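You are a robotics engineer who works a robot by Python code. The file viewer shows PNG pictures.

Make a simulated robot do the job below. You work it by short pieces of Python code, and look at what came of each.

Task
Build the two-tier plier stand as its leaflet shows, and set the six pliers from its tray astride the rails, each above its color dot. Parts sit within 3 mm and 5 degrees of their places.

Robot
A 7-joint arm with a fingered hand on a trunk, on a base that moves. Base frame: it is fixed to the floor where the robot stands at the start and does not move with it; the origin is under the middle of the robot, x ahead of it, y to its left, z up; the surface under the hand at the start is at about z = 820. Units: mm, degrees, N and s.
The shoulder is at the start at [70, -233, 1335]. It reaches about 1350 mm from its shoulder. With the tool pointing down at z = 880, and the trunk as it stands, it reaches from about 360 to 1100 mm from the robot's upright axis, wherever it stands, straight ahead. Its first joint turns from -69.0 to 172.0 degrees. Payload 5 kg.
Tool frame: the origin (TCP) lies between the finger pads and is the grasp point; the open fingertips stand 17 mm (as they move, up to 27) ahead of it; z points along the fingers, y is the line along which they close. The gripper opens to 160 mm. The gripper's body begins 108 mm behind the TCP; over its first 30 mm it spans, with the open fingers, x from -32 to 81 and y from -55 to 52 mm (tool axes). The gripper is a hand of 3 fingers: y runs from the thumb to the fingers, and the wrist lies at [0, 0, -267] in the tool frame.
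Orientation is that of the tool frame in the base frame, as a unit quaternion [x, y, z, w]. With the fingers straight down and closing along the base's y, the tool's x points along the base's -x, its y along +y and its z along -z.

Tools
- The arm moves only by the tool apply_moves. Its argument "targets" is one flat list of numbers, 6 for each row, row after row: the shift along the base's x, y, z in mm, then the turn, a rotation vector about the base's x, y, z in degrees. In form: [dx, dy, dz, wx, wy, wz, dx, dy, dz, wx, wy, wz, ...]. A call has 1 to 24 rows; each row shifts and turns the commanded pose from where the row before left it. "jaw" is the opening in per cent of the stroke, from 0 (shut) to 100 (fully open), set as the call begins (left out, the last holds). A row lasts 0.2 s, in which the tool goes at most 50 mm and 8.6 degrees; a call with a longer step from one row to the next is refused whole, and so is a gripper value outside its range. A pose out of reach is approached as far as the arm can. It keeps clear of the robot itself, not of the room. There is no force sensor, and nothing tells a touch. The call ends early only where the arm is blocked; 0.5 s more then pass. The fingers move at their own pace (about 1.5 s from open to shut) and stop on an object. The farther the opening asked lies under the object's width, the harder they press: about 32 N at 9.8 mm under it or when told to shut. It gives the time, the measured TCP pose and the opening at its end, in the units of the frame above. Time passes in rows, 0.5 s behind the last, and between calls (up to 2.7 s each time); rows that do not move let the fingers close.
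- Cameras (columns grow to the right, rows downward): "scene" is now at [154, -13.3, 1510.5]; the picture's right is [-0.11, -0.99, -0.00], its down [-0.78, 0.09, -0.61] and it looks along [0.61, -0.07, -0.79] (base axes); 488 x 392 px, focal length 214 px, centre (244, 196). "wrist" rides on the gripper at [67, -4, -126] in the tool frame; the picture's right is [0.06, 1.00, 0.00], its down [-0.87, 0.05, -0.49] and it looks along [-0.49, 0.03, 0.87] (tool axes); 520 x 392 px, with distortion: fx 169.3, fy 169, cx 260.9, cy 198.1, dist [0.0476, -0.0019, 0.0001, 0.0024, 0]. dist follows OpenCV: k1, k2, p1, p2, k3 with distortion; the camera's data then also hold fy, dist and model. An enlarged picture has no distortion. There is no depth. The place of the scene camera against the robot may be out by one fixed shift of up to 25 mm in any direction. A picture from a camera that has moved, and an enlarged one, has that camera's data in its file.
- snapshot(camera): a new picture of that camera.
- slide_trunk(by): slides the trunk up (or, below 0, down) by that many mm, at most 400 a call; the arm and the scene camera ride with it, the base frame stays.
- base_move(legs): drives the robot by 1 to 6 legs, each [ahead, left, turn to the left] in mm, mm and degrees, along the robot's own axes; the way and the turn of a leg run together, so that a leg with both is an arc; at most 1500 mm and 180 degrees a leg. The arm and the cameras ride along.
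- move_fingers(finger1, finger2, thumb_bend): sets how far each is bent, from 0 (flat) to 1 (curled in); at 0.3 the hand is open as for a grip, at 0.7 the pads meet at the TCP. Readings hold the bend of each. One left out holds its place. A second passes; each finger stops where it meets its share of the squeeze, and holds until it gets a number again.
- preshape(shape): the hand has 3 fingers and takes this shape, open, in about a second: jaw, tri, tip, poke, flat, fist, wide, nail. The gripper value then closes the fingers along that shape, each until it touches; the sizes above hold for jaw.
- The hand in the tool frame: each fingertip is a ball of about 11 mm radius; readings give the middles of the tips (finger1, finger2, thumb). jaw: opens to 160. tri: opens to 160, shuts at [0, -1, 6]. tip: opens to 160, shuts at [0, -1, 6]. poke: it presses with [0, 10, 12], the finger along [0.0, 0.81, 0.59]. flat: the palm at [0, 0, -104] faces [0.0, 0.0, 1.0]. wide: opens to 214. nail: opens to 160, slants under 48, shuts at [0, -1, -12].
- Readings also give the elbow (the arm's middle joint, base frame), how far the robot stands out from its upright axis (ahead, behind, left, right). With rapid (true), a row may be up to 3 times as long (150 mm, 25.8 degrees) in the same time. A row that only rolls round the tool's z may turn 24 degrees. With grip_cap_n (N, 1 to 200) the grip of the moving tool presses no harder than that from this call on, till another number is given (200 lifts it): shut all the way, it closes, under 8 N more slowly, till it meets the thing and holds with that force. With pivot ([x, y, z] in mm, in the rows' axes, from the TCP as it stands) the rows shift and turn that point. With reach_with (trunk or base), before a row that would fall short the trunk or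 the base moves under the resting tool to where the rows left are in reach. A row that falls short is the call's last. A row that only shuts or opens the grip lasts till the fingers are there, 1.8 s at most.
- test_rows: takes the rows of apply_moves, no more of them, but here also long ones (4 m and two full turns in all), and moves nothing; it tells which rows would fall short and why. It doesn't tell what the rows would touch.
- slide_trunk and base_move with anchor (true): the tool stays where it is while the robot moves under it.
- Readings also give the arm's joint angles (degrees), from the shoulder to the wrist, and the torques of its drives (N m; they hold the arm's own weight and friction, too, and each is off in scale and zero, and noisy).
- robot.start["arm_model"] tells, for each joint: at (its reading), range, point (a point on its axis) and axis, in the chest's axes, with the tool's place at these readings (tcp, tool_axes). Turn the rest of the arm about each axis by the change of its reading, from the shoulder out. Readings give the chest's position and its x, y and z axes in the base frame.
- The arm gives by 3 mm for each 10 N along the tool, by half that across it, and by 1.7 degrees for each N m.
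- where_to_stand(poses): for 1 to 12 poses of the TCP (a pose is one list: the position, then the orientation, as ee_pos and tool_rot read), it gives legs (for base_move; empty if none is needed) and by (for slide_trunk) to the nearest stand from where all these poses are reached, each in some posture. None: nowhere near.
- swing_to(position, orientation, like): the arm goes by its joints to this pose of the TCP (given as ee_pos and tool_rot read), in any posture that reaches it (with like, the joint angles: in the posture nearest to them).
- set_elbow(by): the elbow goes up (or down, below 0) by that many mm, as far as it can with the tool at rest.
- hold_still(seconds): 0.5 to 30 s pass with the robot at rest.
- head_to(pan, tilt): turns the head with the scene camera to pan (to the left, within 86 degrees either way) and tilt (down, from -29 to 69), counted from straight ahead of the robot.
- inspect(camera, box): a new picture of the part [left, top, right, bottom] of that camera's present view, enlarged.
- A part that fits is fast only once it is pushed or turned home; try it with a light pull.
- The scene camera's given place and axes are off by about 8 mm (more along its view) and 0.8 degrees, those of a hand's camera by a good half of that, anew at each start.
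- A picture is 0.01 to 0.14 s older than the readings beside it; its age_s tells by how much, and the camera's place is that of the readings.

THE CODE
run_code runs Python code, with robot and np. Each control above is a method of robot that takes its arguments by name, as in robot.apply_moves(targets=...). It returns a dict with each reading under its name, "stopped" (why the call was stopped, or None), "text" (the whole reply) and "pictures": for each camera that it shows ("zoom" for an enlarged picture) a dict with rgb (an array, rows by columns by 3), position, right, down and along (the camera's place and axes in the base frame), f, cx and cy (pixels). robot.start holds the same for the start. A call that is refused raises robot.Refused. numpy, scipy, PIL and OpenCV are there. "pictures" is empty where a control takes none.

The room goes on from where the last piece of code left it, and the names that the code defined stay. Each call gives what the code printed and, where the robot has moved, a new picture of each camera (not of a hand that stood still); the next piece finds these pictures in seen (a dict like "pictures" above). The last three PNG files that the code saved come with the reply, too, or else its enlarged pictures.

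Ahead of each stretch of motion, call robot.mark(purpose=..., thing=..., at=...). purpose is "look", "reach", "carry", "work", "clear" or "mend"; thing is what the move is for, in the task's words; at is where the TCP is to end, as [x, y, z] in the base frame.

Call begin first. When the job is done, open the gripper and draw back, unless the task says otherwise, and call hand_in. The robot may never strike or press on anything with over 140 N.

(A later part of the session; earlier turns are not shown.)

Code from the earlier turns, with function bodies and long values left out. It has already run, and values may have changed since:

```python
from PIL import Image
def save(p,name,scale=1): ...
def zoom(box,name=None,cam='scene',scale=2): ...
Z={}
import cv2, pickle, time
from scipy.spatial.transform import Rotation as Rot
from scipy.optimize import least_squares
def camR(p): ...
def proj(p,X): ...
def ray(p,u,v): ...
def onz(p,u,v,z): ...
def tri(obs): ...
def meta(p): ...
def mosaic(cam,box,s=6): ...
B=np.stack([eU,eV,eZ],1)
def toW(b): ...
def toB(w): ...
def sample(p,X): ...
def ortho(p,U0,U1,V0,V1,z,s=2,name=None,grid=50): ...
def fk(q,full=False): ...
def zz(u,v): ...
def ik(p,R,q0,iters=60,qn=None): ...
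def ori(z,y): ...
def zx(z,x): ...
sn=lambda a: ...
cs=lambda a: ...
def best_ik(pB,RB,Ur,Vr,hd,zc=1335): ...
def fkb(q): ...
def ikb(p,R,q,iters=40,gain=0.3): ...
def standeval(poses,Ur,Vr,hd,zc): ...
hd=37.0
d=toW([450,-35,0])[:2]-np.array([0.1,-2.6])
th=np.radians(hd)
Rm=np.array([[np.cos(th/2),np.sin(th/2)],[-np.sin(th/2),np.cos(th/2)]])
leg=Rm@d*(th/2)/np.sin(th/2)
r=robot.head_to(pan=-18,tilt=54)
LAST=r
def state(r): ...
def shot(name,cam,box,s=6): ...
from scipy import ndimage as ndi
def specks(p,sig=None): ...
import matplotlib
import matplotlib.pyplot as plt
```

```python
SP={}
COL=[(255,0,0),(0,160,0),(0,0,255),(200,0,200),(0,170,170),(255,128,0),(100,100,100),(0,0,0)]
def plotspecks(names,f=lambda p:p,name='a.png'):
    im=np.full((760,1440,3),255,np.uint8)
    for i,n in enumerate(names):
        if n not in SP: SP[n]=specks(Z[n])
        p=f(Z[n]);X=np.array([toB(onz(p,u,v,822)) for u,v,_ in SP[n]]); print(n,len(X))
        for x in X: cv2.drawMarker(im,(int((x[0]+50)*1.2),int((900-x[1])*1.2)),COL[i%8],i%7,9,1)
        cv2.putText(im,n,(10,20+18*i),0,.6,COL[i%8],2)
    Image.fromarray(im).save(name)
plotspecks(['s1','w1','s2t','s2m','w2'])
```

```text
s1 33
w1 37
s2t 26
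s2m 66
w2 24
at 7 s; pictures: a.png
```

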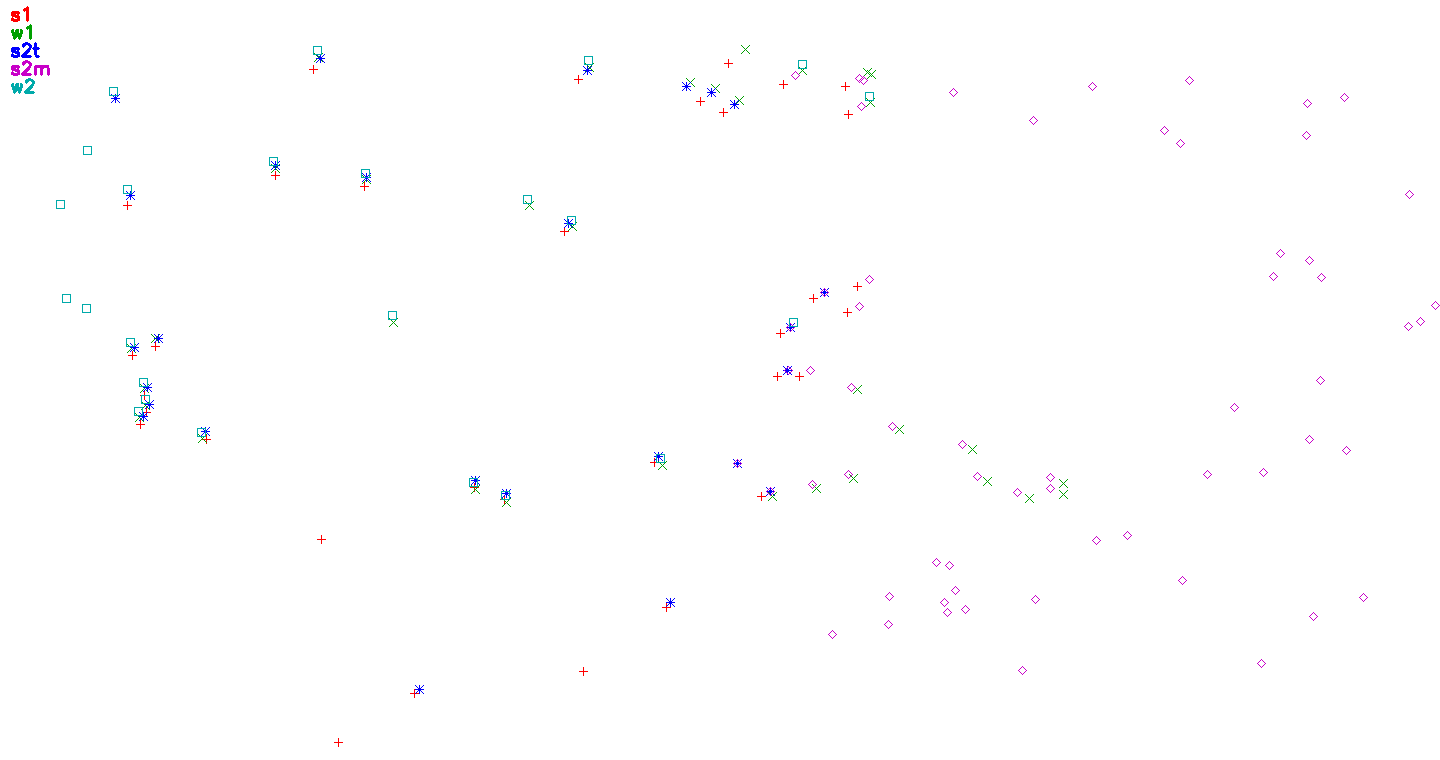

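```python
CAL=dict(w=np.zeros(6),s=np.zeros(6),sh=np.zeros(3),zb=820.,zt=824.,view={})
def vkey(p): return (p['cam'],)+tuple(np.round(p['position'],1))+tuple(np.round(p['along'],4))
def cor(p,cal=None,view=True):
    cal=cal or CAL; q=dict(p); R=camR(p); pos=np.array(p['position'],float)
    e=cal['w'] if p['cam']=='wrist' else cal['s']
    pos=pos+R@e[:3]; R=R@Rot.from_rotvec(np.radians(e[3:])).as_matrix()
    if p['cam']=='scene':
        h=p['st']['robot x, y, heading'][2] if 'st' in p else 0.1
        pos=pos+Rot.from_euler('z',h,degrees=True).apply(cal['sh'])
    v=cal['view'].get(vkey(p)) if view else None
    if v is not None: pos=pos+v[:3]; R=Rot.from_rotvec(np.radians(v[3:])).as_matrix()@R
    q.update(position=pos,right=R[:,0],down=R[:,1],along=R[:,2]); return q
def rays(p,uv):
    d=np.c_[(uv[:,0]-p['cx'])/p['f'],(uv[:,1]-p['cy'])/p['f'],np.ones(len(uv))]@camR(p).T
    return d/np.linalg.norm(d,axis=1)[:,None]
def onzs(p,uv,z):
    d=rays(p,uv); return p['position']+d*((z-p['position'][2])/d[:,2])[:,None]
def intray(X): return (X[...,0]>100)&(X[...,0]<542)&(X[...,1]>362)&(X[...,1]<785)
def planepts(n,p=None):
    if n not in SP: SP[n]=specks(Z[n])
    p=p or cor(Z[n]); X=toB(onzs(p,SP[n],CAL['zb'])); t=intray(X)
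    X[t]=toB(onzs(p,SP[n][t],CAL['zt'])); return X
def build_tracks(names,thr=(12,6,3,2),ref=None):
    M=[];T=[]
    for n in names:
        X=planepts(n)[:,:2]; good=(X[:,1]>310)&(X[:,1]<860)&(X[:,0]>-100)&(X[:,0]<1270); Y=X.copy()
        if M:
            A=np.array(M)
            for th in thr:
                D=np.linalg.norm(Y[:,None]-A[None],axis=2);j=D.argmin(1);ok=(D.min(1)<th)&good
                if ok.sum()>=6:
                    H,inl=cv2.estimateAffine2D(X[ok].astype(np.float32),A[j[ok]].astype(np.float32),ransacReprojThreshold=max(th/3,1.2))
                    if H is not None: Y=X@H[:,:2].T+H[:,2]
                elif ok.sum()>=2: Y=Y+np.median(A[j[ok]]-Y[ok],axis=0)
            D=np.linalg.norm(Y[:,None]-A[None],axis=2);j=D.argmin(1);ok=(D.min(1)<thr[-1])
        else: ok=np.zeros(len(X),bool)
        for i in range(len(X)):
            if not good[i]: continue
            if ok[i]:
                if all(vkey(Z[m])!=vkey(Z[n]) for m,_ in T[j[i]]): T[j[i]].append((n,i))
            else: M.append(Y[i]);T.append([(n,i)])
    return [(t,bool(intray(np.array(m)))) for t,m in zip(T,M) if len(t)>1]
EXTRA=[]   # functions cal-> residual vector
def BA(names,thr=(12,6,3,2)):
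    global CAL
    TR=build_tracks(names,thr); keys=list(dict.fromkeys(vkey(Z[n]) for n in names))
    obs=[(k,n,i,tr) for k,(t,tr) in enumerate(TR) for n,i in t]
    tid=np.array([o[0] for o in obs]);tray=np.array([o[3] for o in obs])
    idx={n:np.array([a for a,o in enumerate(obs) if o[1]==n],int) for n in names}
    uv=np.array([SP[n][i,:2] for _,n,i,_ in obs])
    def unpack(x): return dict(w=x[:6],s=x[6:12],sh=x[12:15],zb=x[15],zt=x[16],view={k:x[17+6*i:23+6*i] for i,k in enumerate(keys)})
    x0=np.r_[CAL['w'],CAL['s'],CAL['sh'],CAL['zb'],CAL['zt'],np.concatenate([CAL['view'].get(k,np.zeros(6)) for k in keys])]
    sig=np.r_[[3]*3,[.35]*3,[5,5,8],[.6]*3,[12]*3,10,10,np.concatenate([[.35]*3+[.06]*3 if k[0]=='wrist' else [.7]*3+[.08]*3 for k in keys])]
    mu=np.zeros(len(x0));mu[15]=820;mu[16]=824
    def res(x,raw=False):
        c=unpack(x);X=np.zeros((len(obs),3));s=np.zeros(len(obs))
        for n in names:
            if len(idx[n])==0: continue
            p=cor(Z[n],c);z=np.where(tray[idx[n]],c['zt'],c['zb']);X[idx[n]]=onzs(p,uv[idx[n]],z)
            dd=X[idx[n]]-p['position'];L=np.linalg.norm(dd,axis=1)
            s[idx[n]]=0.08+0.35*L/(1284 if p['cam']=='scene' else 900)*(L/np.abs(dd[:,2]))
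        w=1/s**2;m=np.stack([np.bincount(tid,w*X[:,a])/np.bincount(tid,w) for a in (0,1)],1)
        e=(X[:,:2]-m[tid])
        if raw: return e,m
        e=e/s[:,None]; nn=np.linalg.norm(e,axis=1,keepdims=True); e=e/np.sqrt(np.sqrt(1+(nn/2)**2))
        return np.concatenate([e.ravel(),(x-mu)/sig]+[f(c) for f in EXTRA])
    so=least_squares(res,x0,x_scale=sig,max_nfev=15)
    CAL=unpack(so.x);e,m=res(so.x,True);sd=np.sqrt(np.diag(np.linalg.inv(so.jac.T@so.jac)))
    global MAP; MAP=np.c_[m,[CAL['zt'] if tr else CAL['zb'] for _,tr in TR]]
    print('tracks',len(TR),'obs',len(obs));print('w',CAL['w'],sd[:6]);print('s',CAL['s'],sd[6:12]);print('sh',CAL['sh'],sd[12:15],'z',round(CAL['zb'],2),round(CAL['zt'],2),sd[15:17])
    for n in names: print(' ',n,len(idx[n]),'rms %.2f'%(np.sqrt((e[idx[n]]**2).sum(1).mean()) if len(idx[n]) else 0),CAL['view'][vkey(Z[n])])
NAMES=['s2t','s2m','w1','w2','s1']
BA(NAMES); BA(NAMES,(4,2,1.5))
```

```text
tracks 40 obs 99
w [ 3.37 -0.41  0.43  0.25  0.47  0.02] [1.31 1.7  2.53 0.09 0.15 0.25]
s [-7.04  0.37 -3.29  0.21  0.57 -0.06] [1.41 3.82 4.59 0.08 0.19 0.23]
sh [-2.57  9.6   2.09] [7.73 3.48 7.24] z 821.49 827.47 [4.86 4.8 ]
  s2t 25 rms 0.07 [0.03 0.1  0.01 0.01 0.   0.01]
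  s2m 14 rms 0.20 [0.03 0.1  0.01 0.01 0.   0.01]
  w1 17 rms 0.14 [ 0.1   0.04 -0.03  0.02 -0.02  0.01]
  w2 14 rms 0.03 [-0.08 -0.06  0.02 -0.02  0.01 -0.  ]
  s1 29 rms 0.15 [-0.1  -0.03  0.   -0.01 -0.01 -0.01]
tracks 47 obs 131
w [ 3.64 -0.    0.66  0.26  0.46  0.02] [0.99 1.57 2.51 0.07 0.14 0.25]
s [-7.2   0.16 -3.05  0.2   0.57 -0.06] [1.32 3.79 4.52 0.07 0.19 0.22]
sh [-2.51  9.72  2.34] [7.73 3.47 7.22] z 821.36 827.39 [4.85 4.79]
  s2t 25 rms 0.07 [ 0.04  0.1   0.05  0.   -0.    0.01]
  s2m 19 rms 0.18 [ 0.04  0.1   0.05  0.   -0.    0.01]
  w1 37 rms 0.11 [ 0.11  0.04 -0.05  0.03 -0.01  0.01]
  w2 20 rms 0.03 [-0.09 -0.06  0.05 -0.03  0.   -0.01]
  s1 30 rms 0.15 [-0.1  -0.02 -0.04 -0.01 -0.01 -0.01]
at 7 s; pictures: none, as the robot has not moved
```

```python
def T3(*obs):
    o=[(cor(Z[n]),u/k,v/k) for n,u,v,k in obs]; X,e=tri(o); return toB(X),np.round(e,1)
F={'blue':[('s1',576,482,1),('w1',602,390,.75),('s2t',701,485,1.3),('w2',518,213,.75)],
'green':[('s1',431,269,1),('w1',842,541,.75),('s2t',551,307,1.3),('w2',645,512,.75)],
'orange':[('s1',387,167,1),('w1',937,631,.75),('s2t',506,206,1.3),('w2',671,640,.75)],
'pink':[('s1',252,151,1),('w1',1063,548,.75),('s2t',338,248,1.3),('w2',814,644,.75)],
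'white':[('s1',686,360,1),('w1',617,616,.75),('s2t',833,298,1.3),('w2',370,416,.75)],
'red':[('s1',802,398,1),('s2t',947,293,1.3),('w2',244,377,.75)],
'post4 TR':[('s1',443,406,1),('s2t',534,466,1.3),('w2',675,289,.75)],
'post4 TL':[('s1',388,393,1),('s2t',468,478,1.3),('w2',742,302,.75)],
'post4 BR':[('s1',473,735,1),('s2t',546,821,1.3)],
'post4 BL':[('s1',407,716,1),('s2t',468,836,1.3)],
'post1 TL':[('s1',124,398,1),('s2t',134,620,1.3),('w2',1077,252,.75)],
'post1 BL':[('s1',104,640,1),('s2t',97,922,1.3)],
'pin1':[('s1',622,664,1),('w1',345,41,.75),('s2t',658,670,1.3)],
'pin4':[('s1',904,741,1),('w1',139,236,.75),('s2t',940,617,1.3)],
'rail1R':[('s1',561,398,1),('s2t',659,402,1.3),('w2',533,308,.75)],
'rail1L':[('s1',116,289,1),('s2t',115,494,1.3),('w2',1054,411,.75)],
'rail2R':[('s1',552,346,1),('s2t',654,347,1.3),('w2',533,389,.75)],
'blockFL':[('s1',571,695,1),('s2t',637,725,1.3)],
'trayBL':[('s1',108,39,1),('w1',1277,575,.75),('s2t',141,172,1.3),('w2',949,764,.75)],
'trayFR':[('s1',1089,965,1),('s2t',1153,750,1.3)],
}
for k,o in F.items(): print(k,*T3(*o))
ortho(cor(Z['s2t']),90,560,350,800,836,2.4,'a.png')
ortho(cor(Z['s2b']),700,1010,560,770,845,4,'b.png',grid=20);
```

```text
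blue [361.02 535.6  835.  ] [0.3 0.3 0.2 0.4]
green [296.65 654.46 834.81] [0.6 0.3 0.5 0.4]
orange [275.69 726.51 834.57] [0.2 0.5 0.3 0.4]
pink [191.18 715.73 834.67] [0.3 0.2 0.5 0.4]
white [434.69 630.1  835.01] [0.8 0.9 0.7 0.7]
red [492.18 622.14 835.31] [0.1 0.6 0.7]
post4 TR [288.99 553.04 849.58] [0.2 0.1 0.2]
post4 TL [259.58 552.72 850.  ] [0.3 0.  0.3]
post4 BR [288.28 385.14 847.44] [0.1 0.1]
post4 BL [258.25 384.67 849.43] [0.1 0.1]
post1 TL [118.96 510.67 849.39] [0.6 0.6 0.1]
post1 BL [118.13 380.81 848.57] [0.6 0.6]
pin1 [342.56 422.27 884.3 ] [1.4 1.1 0.7]
pin4 [457.08 421.62 884.29] [1.1 0.9 0.2]
rail1R [348.37 570.74 857.36] [0.2 0.1 0.1]
rail1L [108.33 572.   858.31] [0.4 0.2 0.5]
rail2R [348.35 602.8  857.38] [0.4 0.  0.3]
blockFL [328.85 411.59 860.36] [0.6 0.6]
trayBL [ 91.39 781.69 843.21] [1.  2.  1.1 2.5]
trayFR [534.76 364.09 842.48] [0.6 0.6]
at 7 s; pictures: a.png, b.png
```

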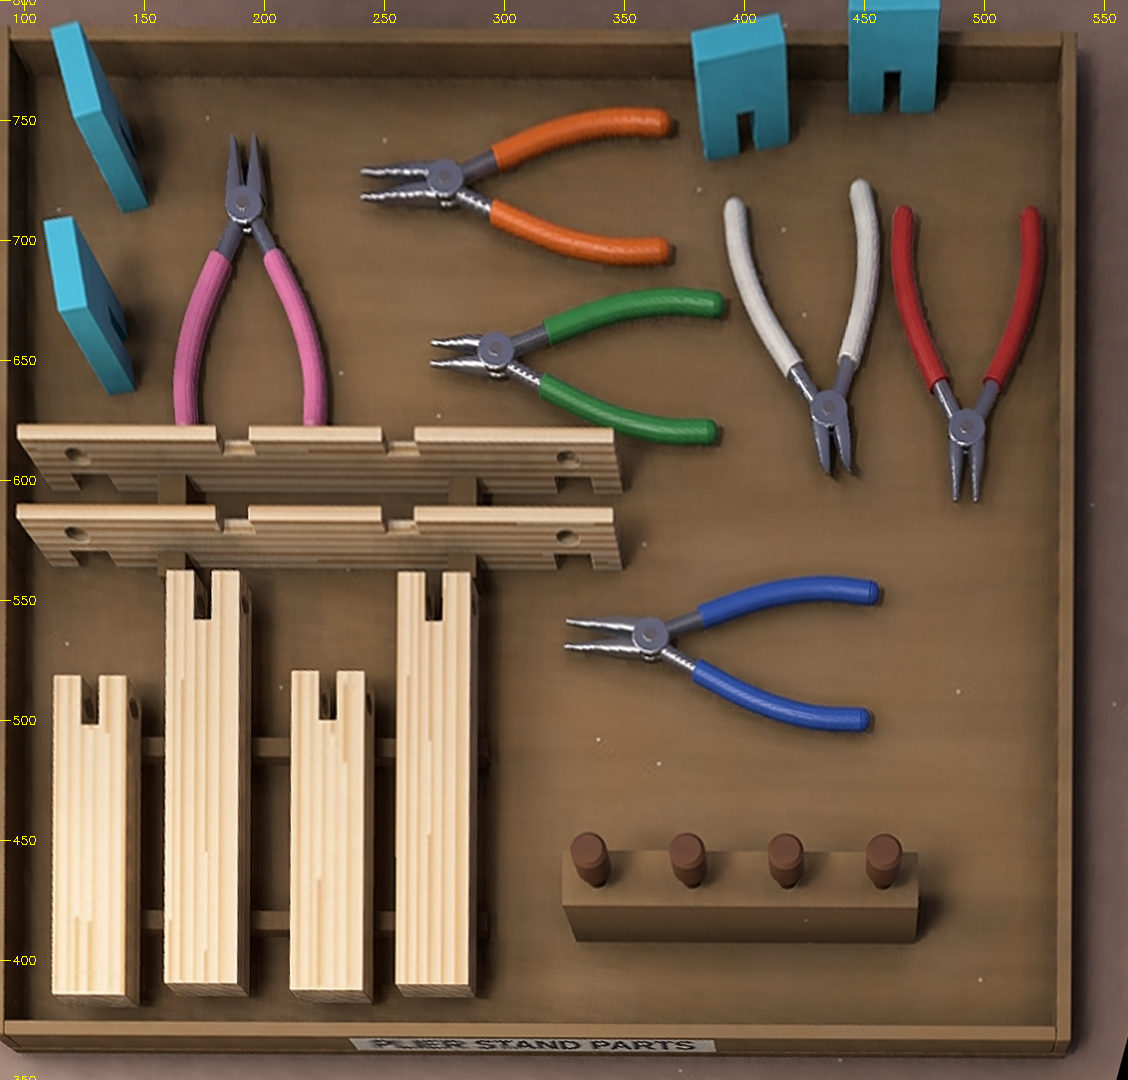

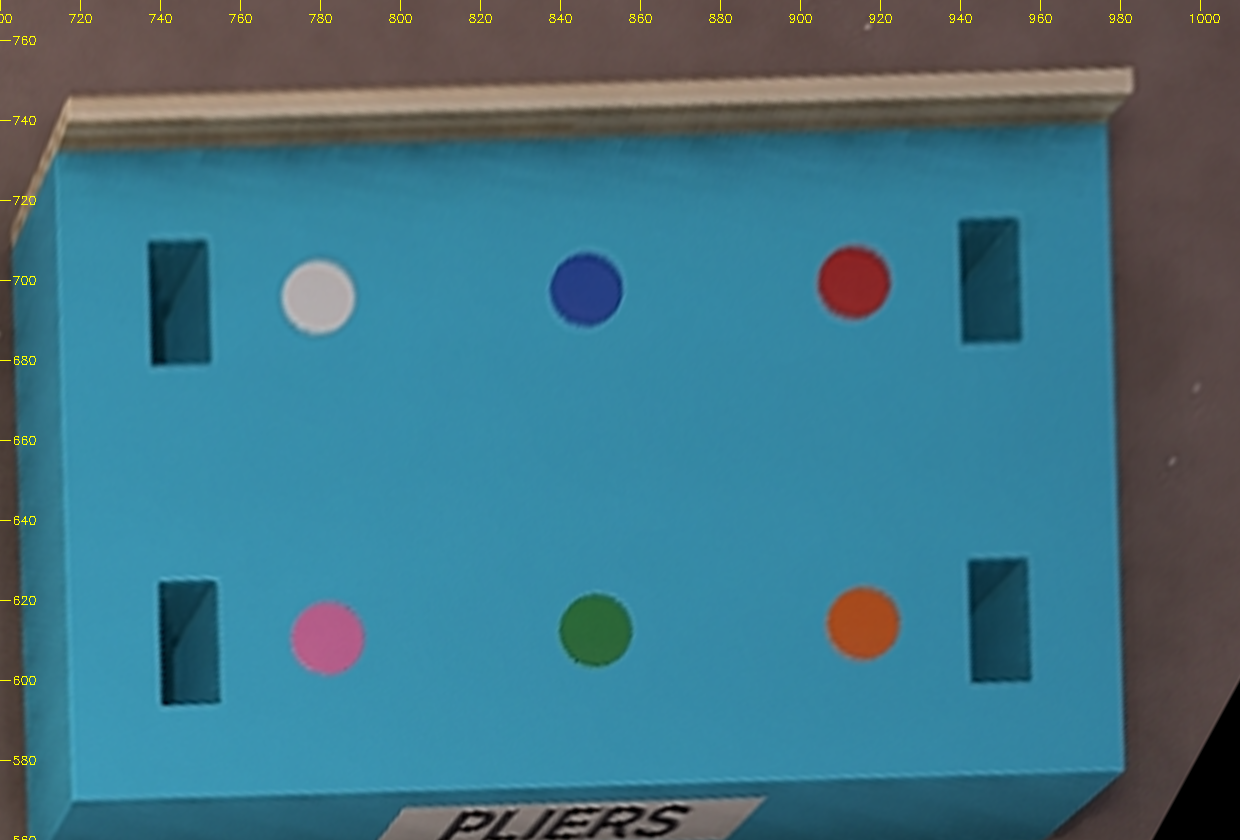

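```python
def Rz(a): return Rot.from_euler('z',a,degrees=True).as_matrix()
def RV(v): return Rot.from_rotvec(np.radians(v)).as_matrix()
def box_edges(lo,hi,skip=()):
    # returns list of (a,b,n1,n2) in the body frame
    E=[];lo=np.array(lo,float);hi=np.array(hi,float)
    for ax in range(3):
        o=[i for i in range(3) if i!=ax]
        for s1 in(-1,1):
            for s2 in(-1,1):
                a=lo.copy();a[o[0]]=(lo,hi)[s1>0][o[0]];a[o[1]]=(lo,hi)[s2>0][o[1]];b=a.copy();b[ax]=hi[ax]
                n1=np.eye(3)[o[0]]*s1;n2=np.eye(3)[o[1]]*s2
                if any(np.allclose(n1,s) or np.allclose(n2,s) for s in skip): continue
                E.append((a,b,n1,n2))
    return E
def poly_edges(P,n):
    P=np.array(P,float);n=np.array(n,float);return [(P[i],P[(i+1)%len(P)],n,n) for i in range(len(P))]
def circ_edges(c,r,e1,e2,n=None,N=24):
    c,e1,e2=map(lambda a:np.array(a,float),(c,e1,e2));t=np.arange(N)*2*np.pi/N
    rr=r*2/(1+np.cos(np.pi/N))
    return poly_edges(c+rr*(np.cos(t)[:,None]*e1+np.sin(t)[:,None]*e2),np.cross(e1,e2) if n is None else n)
def xf(E,R,t): return [(R@a+t,R@b+t,R@n1,R@n2) for a,b,n1,n2 in E]
def visible(e,cB,eps=0.03):
    d=cB-(e[0]+e[1])/2;d=d/np.linalg.norm(d);return max(e[2]@d,e[3]@d)>eps
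def pB(p,X): return proj(p,toW(X))
_G={}
def smooth(p):
    k=id(p['rgb'])
    if k not in _G: _G[k]=cv2.GaussianBlur(p['rgb'].astype(np.float32),(0,0),0.8)
    return _G[k]
def edge_search(p,uv,nrm,rad,ming=4):
    ts=np.arange(-rad-1,rad+1.01,0.5);tg=np.c_[-nrm[:,1],nrm[:,0]];prof=0
    for o in(-1.5,0,1.5):
        S=uv[:,None]+ts[None,:,None]*nrm[:,None]+o*tg[:,None]-0.5
        prof=prof+cv2.remap(smooth(p),S[...,0].astype(np.float32),S[...,1].astype(np.float32),cv2.INTER_LINEAR,borderMode=cv2.BORDER_REPLICATE)/3
    g=np.linalg.norm(prof[:,2:]-prof[:,:-2],axis=2);tt=ts[1:-1]
    loc=(g[:,1:-1]>=g[:,:-2])&(g[:,1:-1]>=g[:,2:])
    sc=np.where(loc,g[:,1:-1]*np.exp(-0.5*(tt[1:-1]/(rad*0.8))**2),0);i=sc.argmax(1)+1;r=np.arange(len(uv))
    a,b,c=g[r,i-1],g[r,i],g[r,i+1];off=tt[i]+0.5*0.5*(a-c)/np.minimum(a-2*b+c,-1e-6)
    H,W=p['rgb'].shape[:2]
    ok=(sc.max(1)>0)&(b>ming)&(uv[:,0]>3)&(uv[:,1]>3)&(uv[:,0]<W-3)&(uv[:,1]<H-3)
    return off,ok,b
def fit_edges(model,x0,views,sig=None,rads=(6,4,2.5,2),step=2.0,mask=None,verbose=True,ming=4,prior=None):
    # model(x,vi)-> edges in the bench frame
    x=np.array(x0,float);x0=x.copy();sig=np.full(len(x),10.) if sig is None else np.array(sig,float)
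    for rad in rads:
        data=[]
        for vi,p in enumerate(views):
            E=model(x,vi);cB=toB(p['position']);I=[];T=[]
            for i,e in enumerate(E):
                if not visible(e,cB): continue
                L=np.linalg.norm(e[1]-e[0]);n=max(1,int(L/step));m=min(1.0/L,0.3)
                ts=np.linspace(m,1-m,n) if n>1 else [0.5]
                I+= [i]*n;T+=list(ts)
            I=np.array(I,int);T=np.array(T)
            if len(I)==0: data.append(None);continue
            A=np.array([e[0] for e in E])[I];Bb=np.array([e[1] for e in E])[I];X=A+(Bb-A)*T[:,None]
            uv=pB(p,X);t=pB(p,X+(Bb-A)*1e-3)-uv;t/=np.linalg.norm(t,axis=1)[:,None]+1e-12;nrm=np.c_[-t[:,1],t[:,0]]
            rr=rad[vi] if hasattr(rad,'__len__') else rad
            off,ok,g=edge_search(p,uv,nrm,rr,ming)
            ok&=((toW(X)-p['position'])@p['along'])>10
            if mask is not None: ok&=mask(vi,X,uv,I)
            data.append((I[ok],T[ok],(uv+nrm*off[:,None])[ok],nrm[ok],np.clip(g[ok]/15,0.3,1)))
        def res(x,raw=False):
            out=[]
            for vi,(p,d) in enumerate(zip(views,data)):
                if d is None or len(d[0])==0: out.append(np.zeros(0));continue
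                E=model(x,vi);A=np.array([e[0] for e in E])[d[0]];Bb=np.array([e[1] for e in E])[d[0]]
                e=((pB(p,A+(Bb-A)*d[1][:,None])-d[2])*d[3]).sum(1)
                out.append(e if raw else d[4]*np.sign(e)*np.sqrt(np.log1p((e/0.7)**2)))
            return out if raw else np.concatenate(out+[(x-x0)/sig]+([prior(x)] if prior else []))
        so=least_squares(res,x,x_scale=np.minimum(sig,1),max_nfev=12);x=so.x
    sd=np.sqrt(np.diag(np.linalg.inv(so.jac.T@so.jac)))
    if verbose: print('x',x,'\nsd',sd,'\n n/med',[(len(e),round(float(np.median(np.abs(e))),2) if len(e) else 0) for e in res(x,True)])
    return x
def overlay(p,E,name=None,size=900,margin=25,focus=None,col=(255,255,0),draw=True):
    P=pB(p,np.array([e[0] for e in E]+[e[1] for e in E]) if focus is None else np.array(focus,float))
    lo=P.min(0)-margin;hi=P.max(0)+margin;k=size/max(hi-lo)
    M=np.array([[k,0,-k*(lo[0]-.5)-.5],[0,k,-k*(lo[1]-.5)-.5]]);im=cv2.warpAffine(p['rgb'],M,tuple(((hi-lo)*k).astype(int)),flags=cv2.INTER_CUBIC)
    cB=toB(p['position'])
    for e in (E if draw else []):
        if visible(e,cB):
            a,b=((pB(p,np.array(e[:2]))-lo)*k-.5)*16
            if max(abs(a).max(),abs(b).max())<1e6: cv2.line(im,tuple(int(v) for v in a),tuple(int(v) for v in b),col,1,cv2.LINE_AA,4)
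    if name: Image.fromarray(im).save(name)
    return im
def hcat(ims,name):
    h=max(i.shape[0] for i in ims);Image.fromarray(np.concatenate([np.pad(i,((0,h-i.shape[0]),(0,6),(0,0))) for i in ims],1)).save(name)
def base_model(x,vi=0):
    U,V,z,a,hu,hv,su,sv,sw,sl,du,dr,h,ov=x
    E=poly_edges([[-hu,hv+ov,0],[-hu,-hv+ov,0],[hu,-hv+ov,0],[hu,hv+ov,0]],[0,0,1])[:3]
    E+=[e for e in box_edges([-hu,-hv+ov,-h],[hu,hv+ov,0],skip=[[0,0,1],[0,1,0]])]
    for i in(-1,1):
        for j in(-1,1): E+=poly_edges([[i*su+a_*sw/2,j*sv+b_*sl/2,0] for a_,b_ in((-1,-1),(1,-1),(1,1),(-1,1))],[0,0,1])
    for i in(-1,0,1):
        for j in(-1,1): E+=circ_edges([i*du,j*sv,0.1],dr,[1,0,0],[0,1,0])
    return xf(E,Rz(a),np.array([U,V,z]))
for n,a,b in [('pink',(389,434),(179,828)),('green',(571,397),(122,866)),('orange',(750,363),(69,902))]: print(n,*T3(('s2b',*a,2),('w1',*b,.75)))
```

```text
pink [778.42 605.05 851.8 ] [0.4 0.4]
green [844.41 607.06 852.  ] [0.6 0.6]
orange [911.15 609.11 851.64] [0.3 0.3]
at 7 s; pictures: none, as the robot has not moved
```

```python
xb=fit_edges(base_model,[843.3,649.3,851.4,1.6,130,80,100.5,42.3,15,31,66.3,9,30,0],[cor(Z['s2b'])],sig=[5,5,.01,1,3,3,3,3,1,1,2,1,3,2],rads=(4,3,2,2))
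overlay(cor(Z['s2b']),base_model(xb),'a.png',1200)
def post_edges(L,w=30,t=14,sw=7.2,sd=20,z0=0):
    # body frame: x thin, y wide, z along (0 = foot)
    E=box_edges([-t/2,-w/2,0],[t/2,w/2,L],skip=[[0,0,1]])
    for s in(-1,1):
        P=[[s*t/2,-w/2,L],[s*t/2,-sw/2,L],[s*t/2,-sw/2,L-sd],[s*t/2,sw/2,L-sd],[s*t/2,sw/2,L],[s*t/2,w/2,L]]
        E+=poly_edges(P,[s,0,0])[:5]
        E.append((np.array([-t/2,s*w/2,L]),np.array([t/2,s*w/2,L]),np.array([0,s,0.]),np.array([0,0,1.])))
    return E
RLY=np.array([[0,1,0],[0,0,1],[1,0,0]],float) # post lying: body x->Z, y->U, z->V
def posts_model(x,vi=0):
    w,t,sw,sd,L1,L2,z=x[:7];E=[]
    for i in range(4):
        U,V,a=x[7+3*i:10+3*i];E+=xf(post_edges((L1,L2)[i%2],w,t,sw,sd),Rz(a)@RLY,np.array([U,V,z-t/2]))
    return E
views=[cor(Z[n]) for n in('s2t','s1','w1','w2')]
xp=fit_edges(posts_model,[30,14,7,20,130,168,849.5,133.3,380.8,0,179.5,384.8,0,228.8,382,0,273.5,385,0],views,rads=(4,3,2,2),ming=8)
hcat([overlay(v,posts_model(xp),None,750) for v in views[:2]],'b.png')
overlay(views[3],posts_model(xp),'c.png',1200,focus=[[110,480,850],[300,480,850],[110,560,850],[300,560,850]]);
```

```text
x [843.55 649.48 851.4    1.6  130.41  80.34 100.36  42.17  14.77  30.66  66.29   8.92  27.01  -0.15] 
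sd [0.03 0.06 0.01 0.02 0.04 1.66 0.05 0.06 0.1  0.17 0.09 0.05 0.09 1.66] 
 n/med [(846, 0.08)]
x [ 29.9   13.6    7.08  20.06 130.22 168.33 849.19 132.98 380.5   -0.35 178.85 385.16  -0.34 230.19 382.32  -0.31 273.28 384.6   -0.33] 
sd [0.01 0.05 0.03 0.04 0.05 0.04 0.03 0.03 0.04 0.02 0.03 0.04 0.01 0.03 0.04 0.02 0.03 0.04 0.01] 
 n/med [(1185, 0.13), (1205, 0.13), (487, 0.23), (594, 0.19)]
at 7 s; pictures: a.png, b.png, c.png
```

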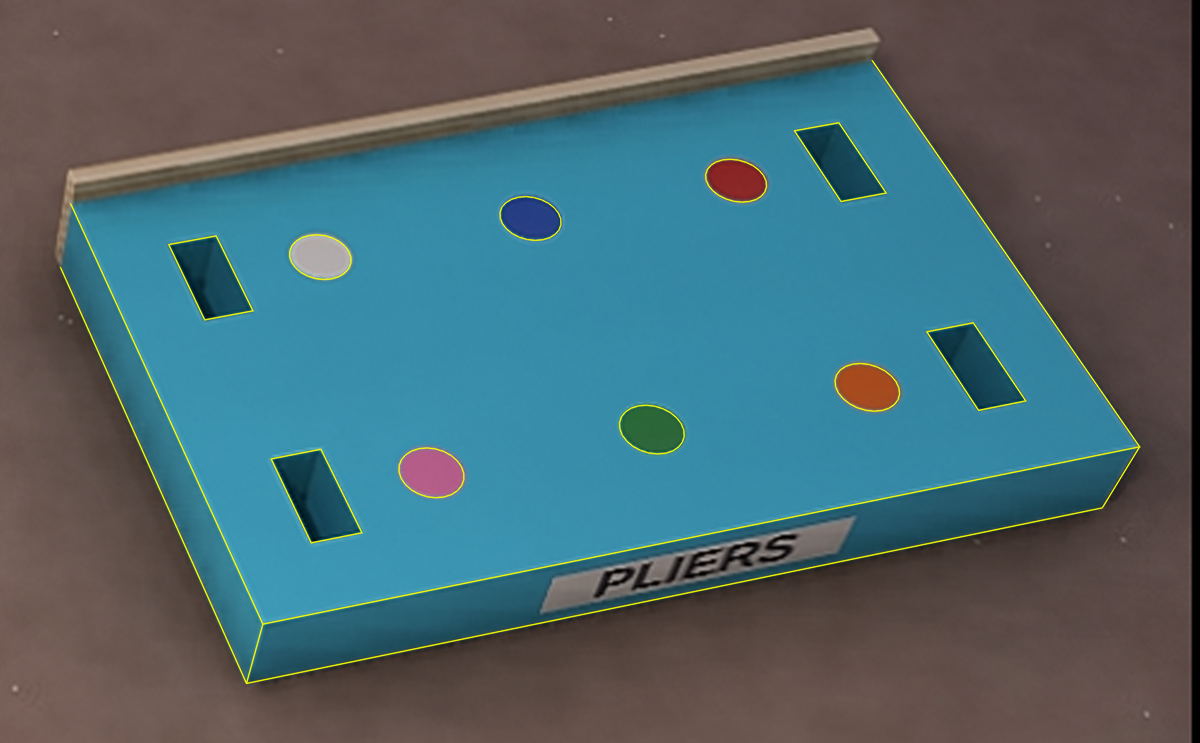

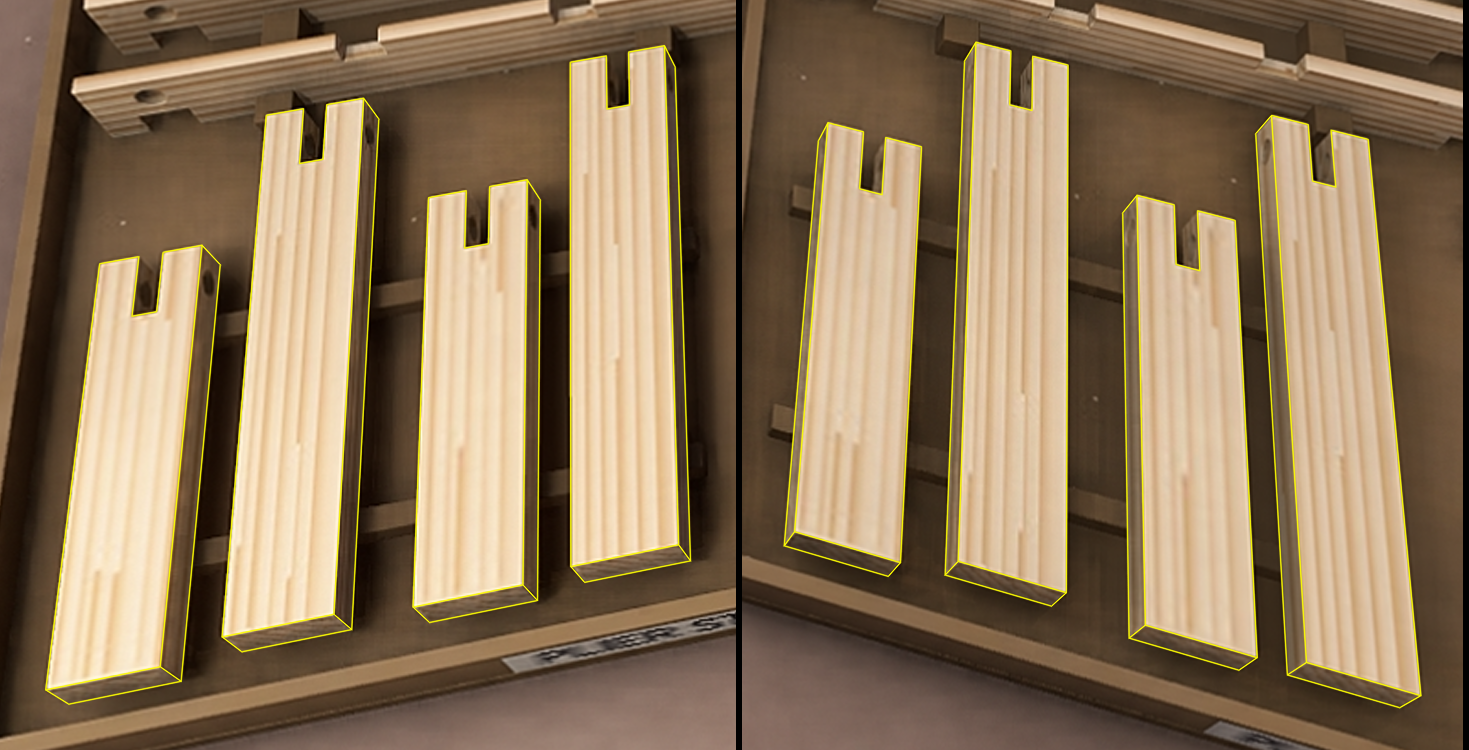

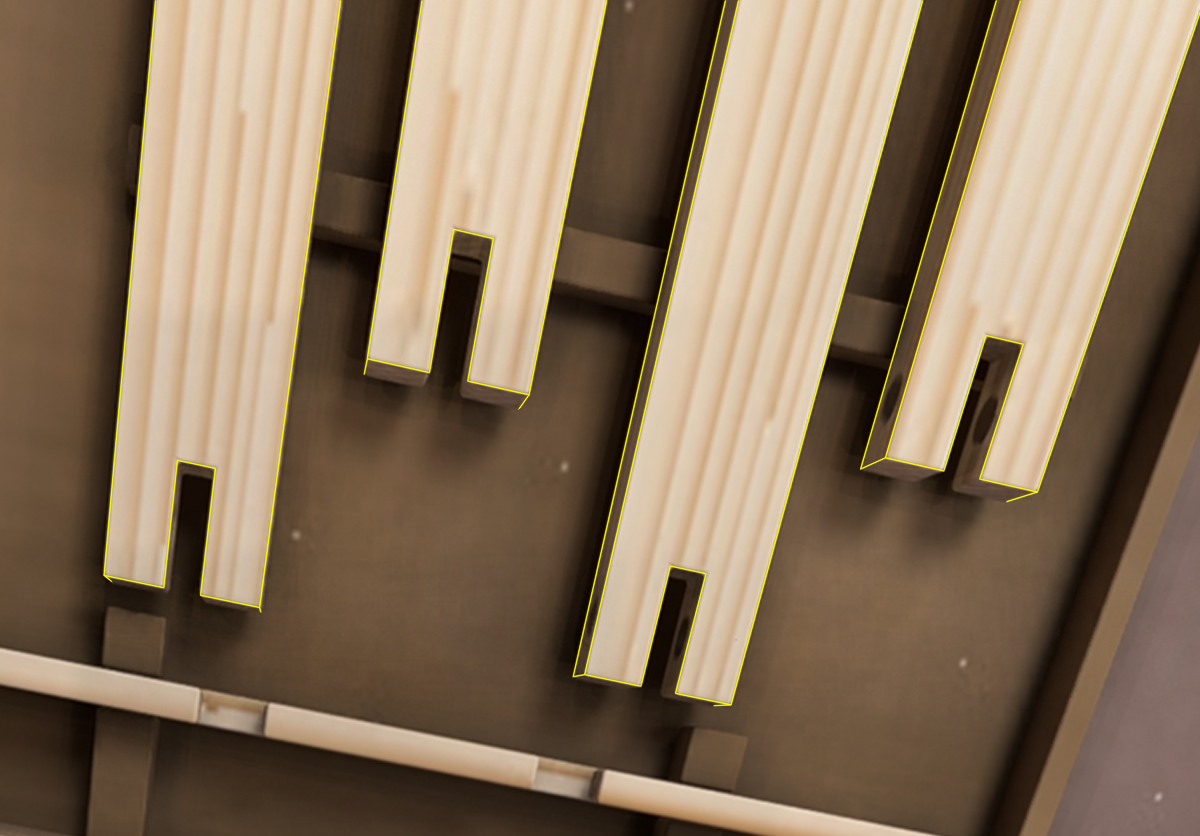

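```python
from scipy.spatial.transform import Slerp
def meas(r=None):
    r=r or LAST; return toB(r['ee_pos']),B.T@Rot.from_quat(r['tool_rot']).as_matrix()
CMD=list(meas())
def rvd(Ra,Rb): return np.degrees(Rot.from_matrix(Ra@Rb.T).as_rotvec())
def plan(wps,v=45,w=8,blend=0.7,acc=0.45,start=None,vend=None):
    P=[np.array((start or CMD)[0],float)];R=[(start or CMD)[1]]
    for p,r in wps: P.append(np.array(p,float));R.append(R[-1] if r is None else r)
    dp=[];dr=[];S=[0]
    for i in range(len(P)-1):
        S.append(S[-1]+max(np.linalg.norm(P[i+1]-P[i])/v,np.linalg.norm(rvd(R[i+1],R[i]))/w,1e-3))
    S=np.array(S);ds=0.01;n=max(int(S[-1]/ds),10);s=np.linspace(0,S[-1],n+1)
    PP=np.stack([np.interp(s,S,np.array(P)[:,a]) for a in range(3)],1)
    Q=Slerp(S,Rot.from_matrix(np.array(R)))(s).as_quat()
    for i in range(1,len(Q)):
        if Q[i]@Q[i-1]<0: Q[i]*=-1
    if len(P)>2 and blend>0:
        k=min(int(blend/ds),n//3)
        def sm(A):
            E=np.r_[2*A[0]-A[k:0:-1],A,2*A[-1]-A[-2:-k-2:-1]];ker=np.hanning(2*k+1);ker/=ker.sum()
            return np.stack([np.convolve(E[:,a],ker,'valid') for a in range(A.shape[1])],1)
        if k>1: PP=sm(PP);Q=sm(Q);Q/=np.linalg.norm(Q,axis=1)[:,None]
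    N=1
    while True:
        sp=np.minimum(1,np.minimum(acc*(np.arange(N)+1),(vend or acc)*(np.arange(N)[::-1]+0.7)))
        if sp.sum()>=S[-1]: break
        N+=1
    ss=np.r_[0,np.cumsum(sp)]/sp.sum()*S[-1]
    Pq=np.stack([np.interp(ss,s,PP[:,a]) for a in range(3)],1);Qq=np.stack([np.interp(ss,s,Q[:,a]) for a in range(4)],1)
    Rq=Rot.from_quat(Qq).as_matrix();Pq[0]=P[0];Rq[0]=R[0];Pq[-1]=P[-1];Rq[-1]=R[-1]
    rows=np.array([np.r_[toW(Pq[i+1]-Pq[i]),toW(rvd(Rq[i+1],Rq[i]))] for i in range(N)])
    return rows,Pq[1:],Rq[1:]
def report(r=None):
    r=r or LAST;p,R=meas(r)
    print('t',r['time'],'pos',p,'err',p-CMD[0],'rot err',rvd(R,CMD[1]),'gap',r['finger_gap'],'stopped',r['stopped'],'\n q',r['joint angles'],'tau',r['joint torques'],'\n tips',r['fingertips'],r['bend'])
def run(rows,P,R,jaw=None,quiet=False,**kw):
    global LAST
    n=len(rows);nc=int(np.ceil(n/24));cuts=np.linspace(0,n,nc+1).round().astype(int)
    for a,b in zip(cuts[:-1],cuts[1:]):
        k=dict(kw)
        if jaw is not None and a==0: k['jaw']=float(jaw)
        LAST=robot.apply_moves(targets=[float(x) for x in rows[a:b].ravel()],**k)
        CMD[0],CMD[1]=P[b-1].copy(),R[b-1].copy()
        if LAST['stopped']: print('STOPPED',LAST['text']);break
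    if not quiet: report()
    return LAST
def go(wps,jaw=None,v=45,w=8,blend=0.7,acc=0.45,vend=None,**kw):
    return run(*plan(wps,v,w,blend,acc,vend=vend),jaw=jaw,**kw)
def test(wps,**kw):
    rows,P,R=plan(wps,**kw);n=len(rows)
    if n>24:
        i=np.linspace(-1,n-1,25).round().astype(int)[1:];P=np.r_[[CMD[0]],P[i]];R=np.r_[[CMD[1]],R[i]]
        rows=np.array([np.r_[toW(P[j+1]-P[j]),toW(rvd(R[j+1],R[j]))] for j in range(24)])
    t=robot.test_rows(targets=[float(x) for x in rows.ravel()]);print(n,'rows:',t['text']);return t
def grip(mm,n=1,**kw):
    return run(np.zeros((n,6)),[CMD[0]]*n,[CMD[1]]*n,jaw=mm/1.6,**kw)
def mark(purpose,thing,at): robot.mark(purpose=purpose,thing=thing,at=[float(x) for x in toW(at)])
RP=Rz(-0.33)@zx([0,0,-1],[0,1,0])
def postpt(i,s): U,V,a=xp[7+3*i:10+3*i];return np.array([U,V,0])+Rz(a)@[0,s,0]
g=postpt(3,140.5);print(g,rvd(RP,CMD[1]))
wp=[(g+[0,0,915],RP)]
t=test(wp);print({k:v for k,v in t.items() if k not in('text','pictures')})
```

```text
[274.08 525.1    0.  ] [  0.22   0.12 173.86]
24 rows: every row is in reach
fingertips at the last pose, as now bent (base frame): [[649.0, -23.0, 910.0], [624.0, -39.0, 910.0], [541.0, 124.0, 911.0]]
{'stopped': None, 'every row is in reach': '', 'fingertips at the last pose, as now bent (base frame)': [[649.0, -23.0, 910.0], [624.0, -39.0, 910.0], [541.0, 124.0, 911.0]]}
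at 7 s; pictures: scene, wrist
```

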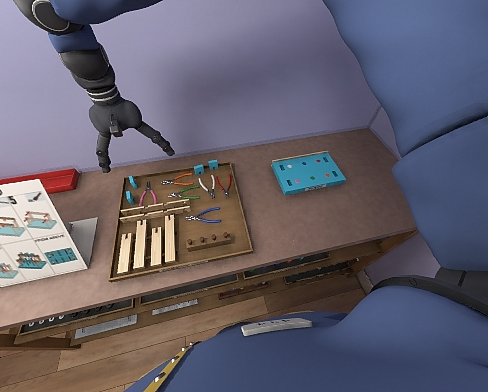

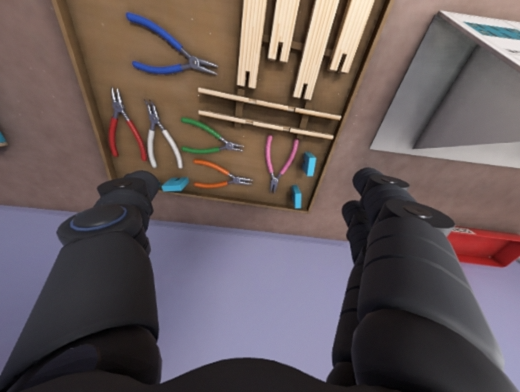

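```python
mark('reach','tall post',g+[0,0,853])
go(wp,jaw=44/1.6)
shot('w3','wrist',[60,0,470,330],s=4); shot('s3','scene',[105,120,260,290])
save(Z['w3'],'a.png',0.75); save(Z['s3'],'b.png',1.1)
```

```text
t 12.4 pos [273.41 524.16 916.9 ] err [-0.67 -0.93  1.9 ] rot err [ 0.    0.   -0.09] gap 43.3 stopped None 
 q [115.5, 0.9, -126.3, 116.6, -47.7, 8.4, -63.2] tau [46.19, 6.23, 13.73, -3.41, 0.03, 0.0, -0.22] 
 tips [[15.1, 32.7, 5.6], [-15.6, 32.0, 6.1], [0.1, -34.3, 4.6]] [0.59, 0.59, 0.59]
at 12 s; pictures: scene, wrist, a.png, b.png
```

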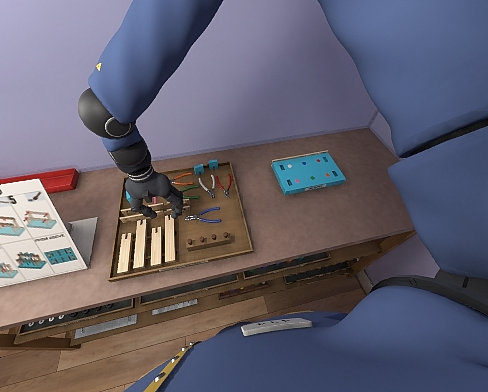

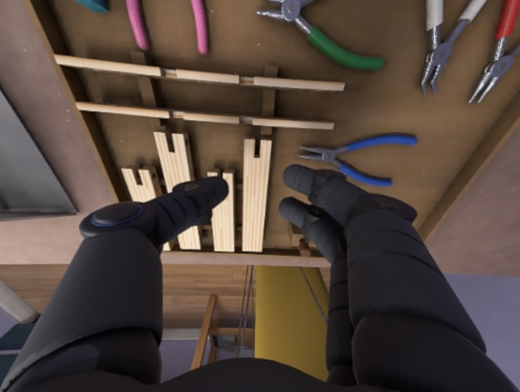

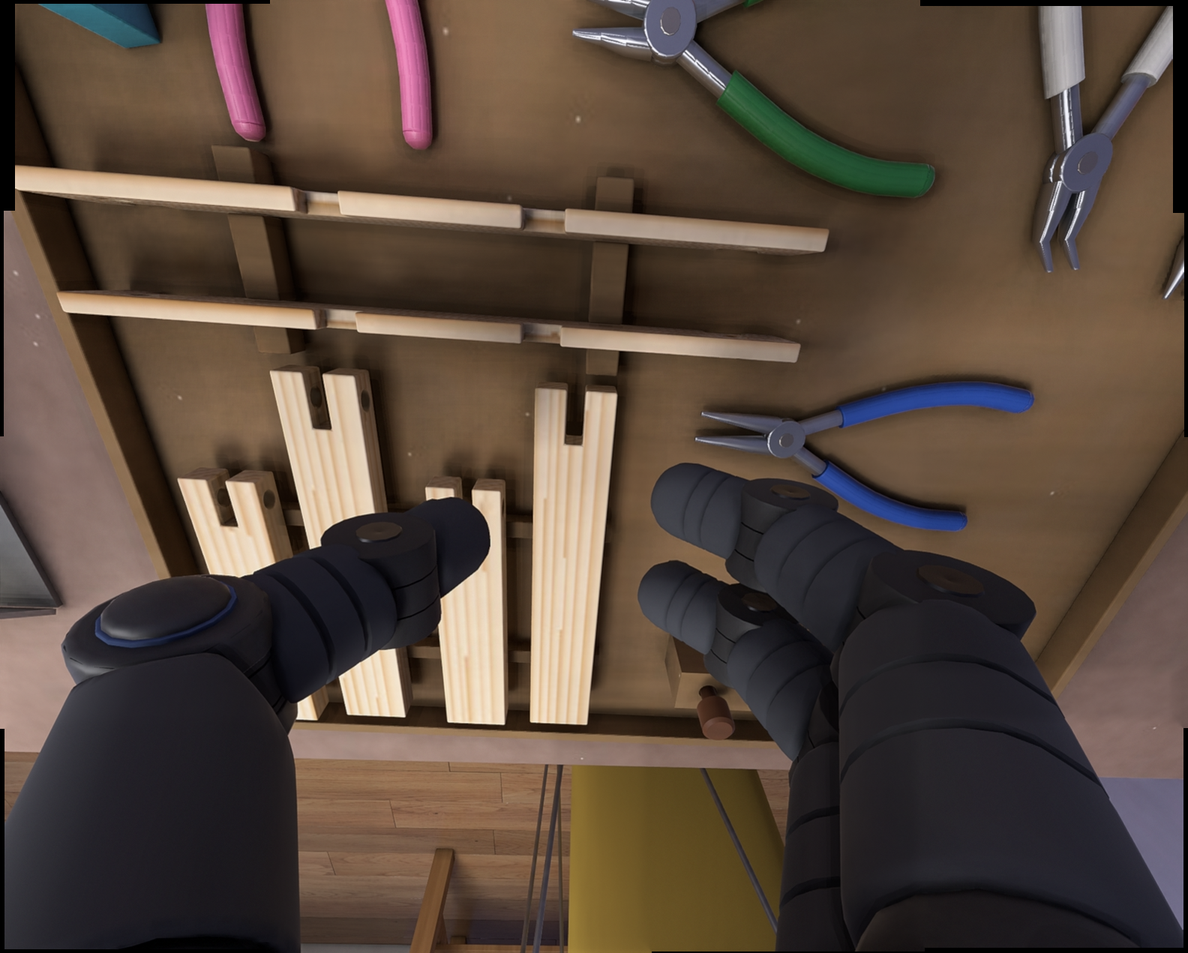

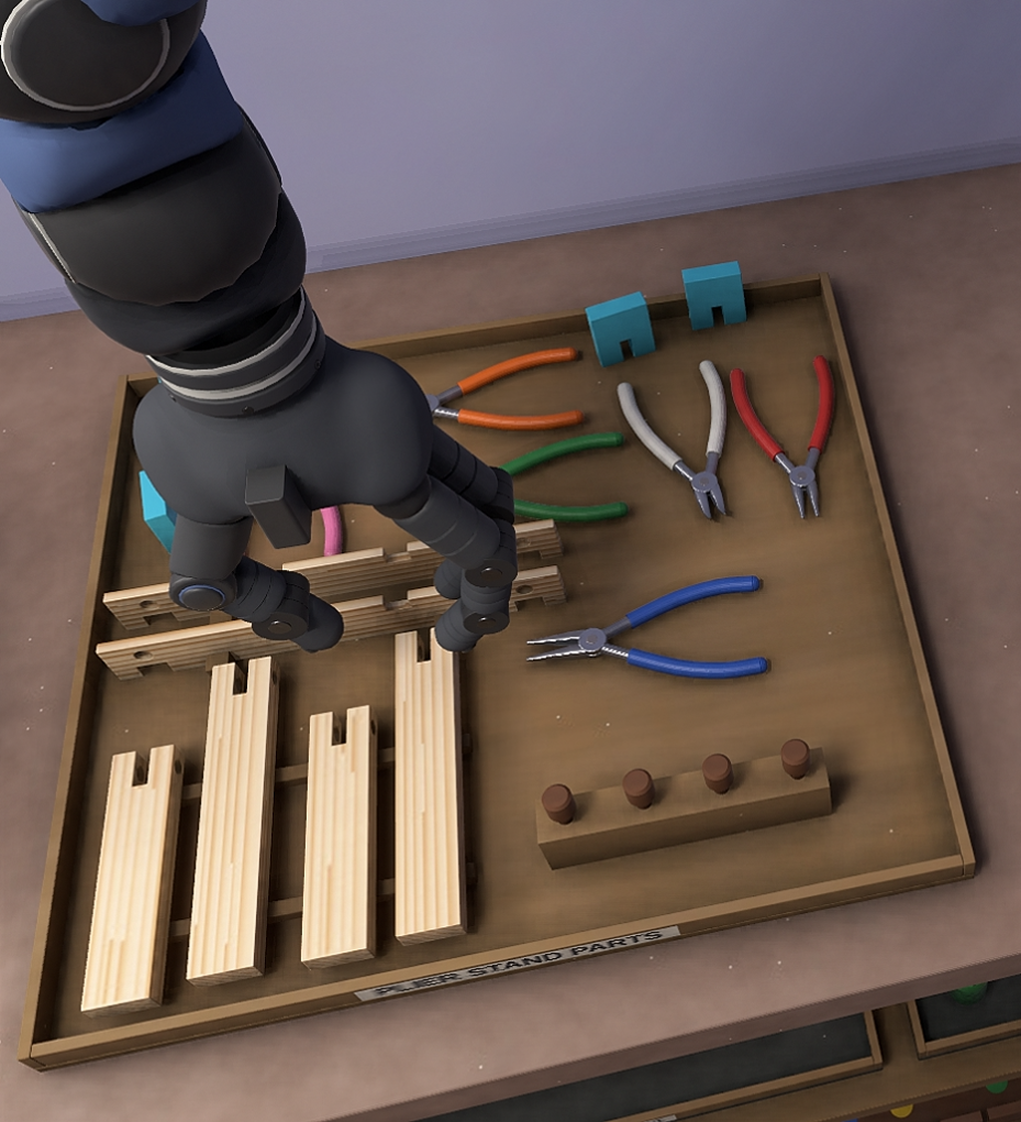

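```python
NAMES=['s2t','s2m','w1','w2','s1','w3','s3']
BA(NAMES,(6,3,2))
def tips_B(st):
    p,R=meas(st);return np.array(st['fingertips'])@R.T+p
def sphere_edges(p,c,r=11,N=36):
    cB=toB(p['position']);d=c-cB;L=np.linalg.norm(d);d/=L;e1=np.cross(d,[0.3,0.5,0.8]);e1/=np.linalg.norm(e1);e2=np.cross(d,e1)
    return circ_edges(c-d*r*r/L,r*np.sqrt(1-r*r/L/L),e1,e2,-d,N)
ims=[]
for n in('w3','s3'):
    p=cor(Z[n]);E=sum([sphere_edges(p,c) for c in tips_B(p['st'])],[]);ims.append(overlay(p,E,None,700))
hcat(ims,'a.png')
ims=[]
for n in('w1all','s2h'):
    if 'st' not in Z[n]: Z[n]['st']=state(robot.start); Z[n]['st']['ee_pos']=[684.0,133.5,1059.1]
    p=cor(Z[n]);E=sum([sphere_edges(p,c) for c in tips_B(p['st'])],[]);ims.append(overlay(p,E,None,800))
hcat(ims,'b.png')
views=[cor(Z[n]) for n in('s2t','s1','w1','w2','w3')]
xp=fit_edges(posts_model,xp,views,rads=(4,3,2,2),ming=8)
overlay(views[-1],posts_model(xp),'c.png',900);
```

```text
tracks 49 obs 168
w [ 3.48  1.32  1.41  0.26  0.43 -0.  ] [0.29 1.37 2.36 0.06 0.14 0.24]
s [-6.88 -0.2  -2.45  0.21  0.59 -0.06] [1.16 3.59 4.47 0.06 0.18 0.22]
sh [-2.07  9.88  2.77] [2.14 3.03 6.08] z 821.08 827.13 [2.86 2.85]
  s2t 26 rms 0.07 [0.11 0.06 0.15 0.   0.   0.  ]
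  s2m 20 rms 0.15 [0.11 0.06 0.15 0.   0.   0.  ]
  w1 36 rms 0.14 [ 0.06  0.39 -0.08  0.07 -0.02 -0.01]
  w2 20 rms 0.05 [ 0.07 -0.36 -0.01 -0.04  0.01 -0.03]
  s1 30 rms 0.15 [-0.1  -0.   -0.18 -0.01 -0.   -0.01]
  w3 7 rms 0.07 [-0.12 -0.05  0.09  0.02  0.02  0.04]
  s3 29 rms 0.08 [-0.05  0.03  0.04  0.   -0.01 -0.  ]
x [ 29.91  13.68   7.09  20.07 130.4  168.54 849.03 133.41 381.84  -0.38 179.29 386.48  -0.38 230.65 383.62  -0.35 273.8  385.88  -0.35] 
sd [0.01 0.04 0.03 0.04 0.04 0.04 0.02 0.03 0.04 0.02 0.02 0.04 0.01 0.03 0.04 0.02 0.02 0.04 0.01] 
 n/med [(1185, 0.13), (1205, 0.13), (487, 0.19), (593, 0.24), (767, 0.22)]
at 12 s; pictures: a.png, b.png, c.png
```

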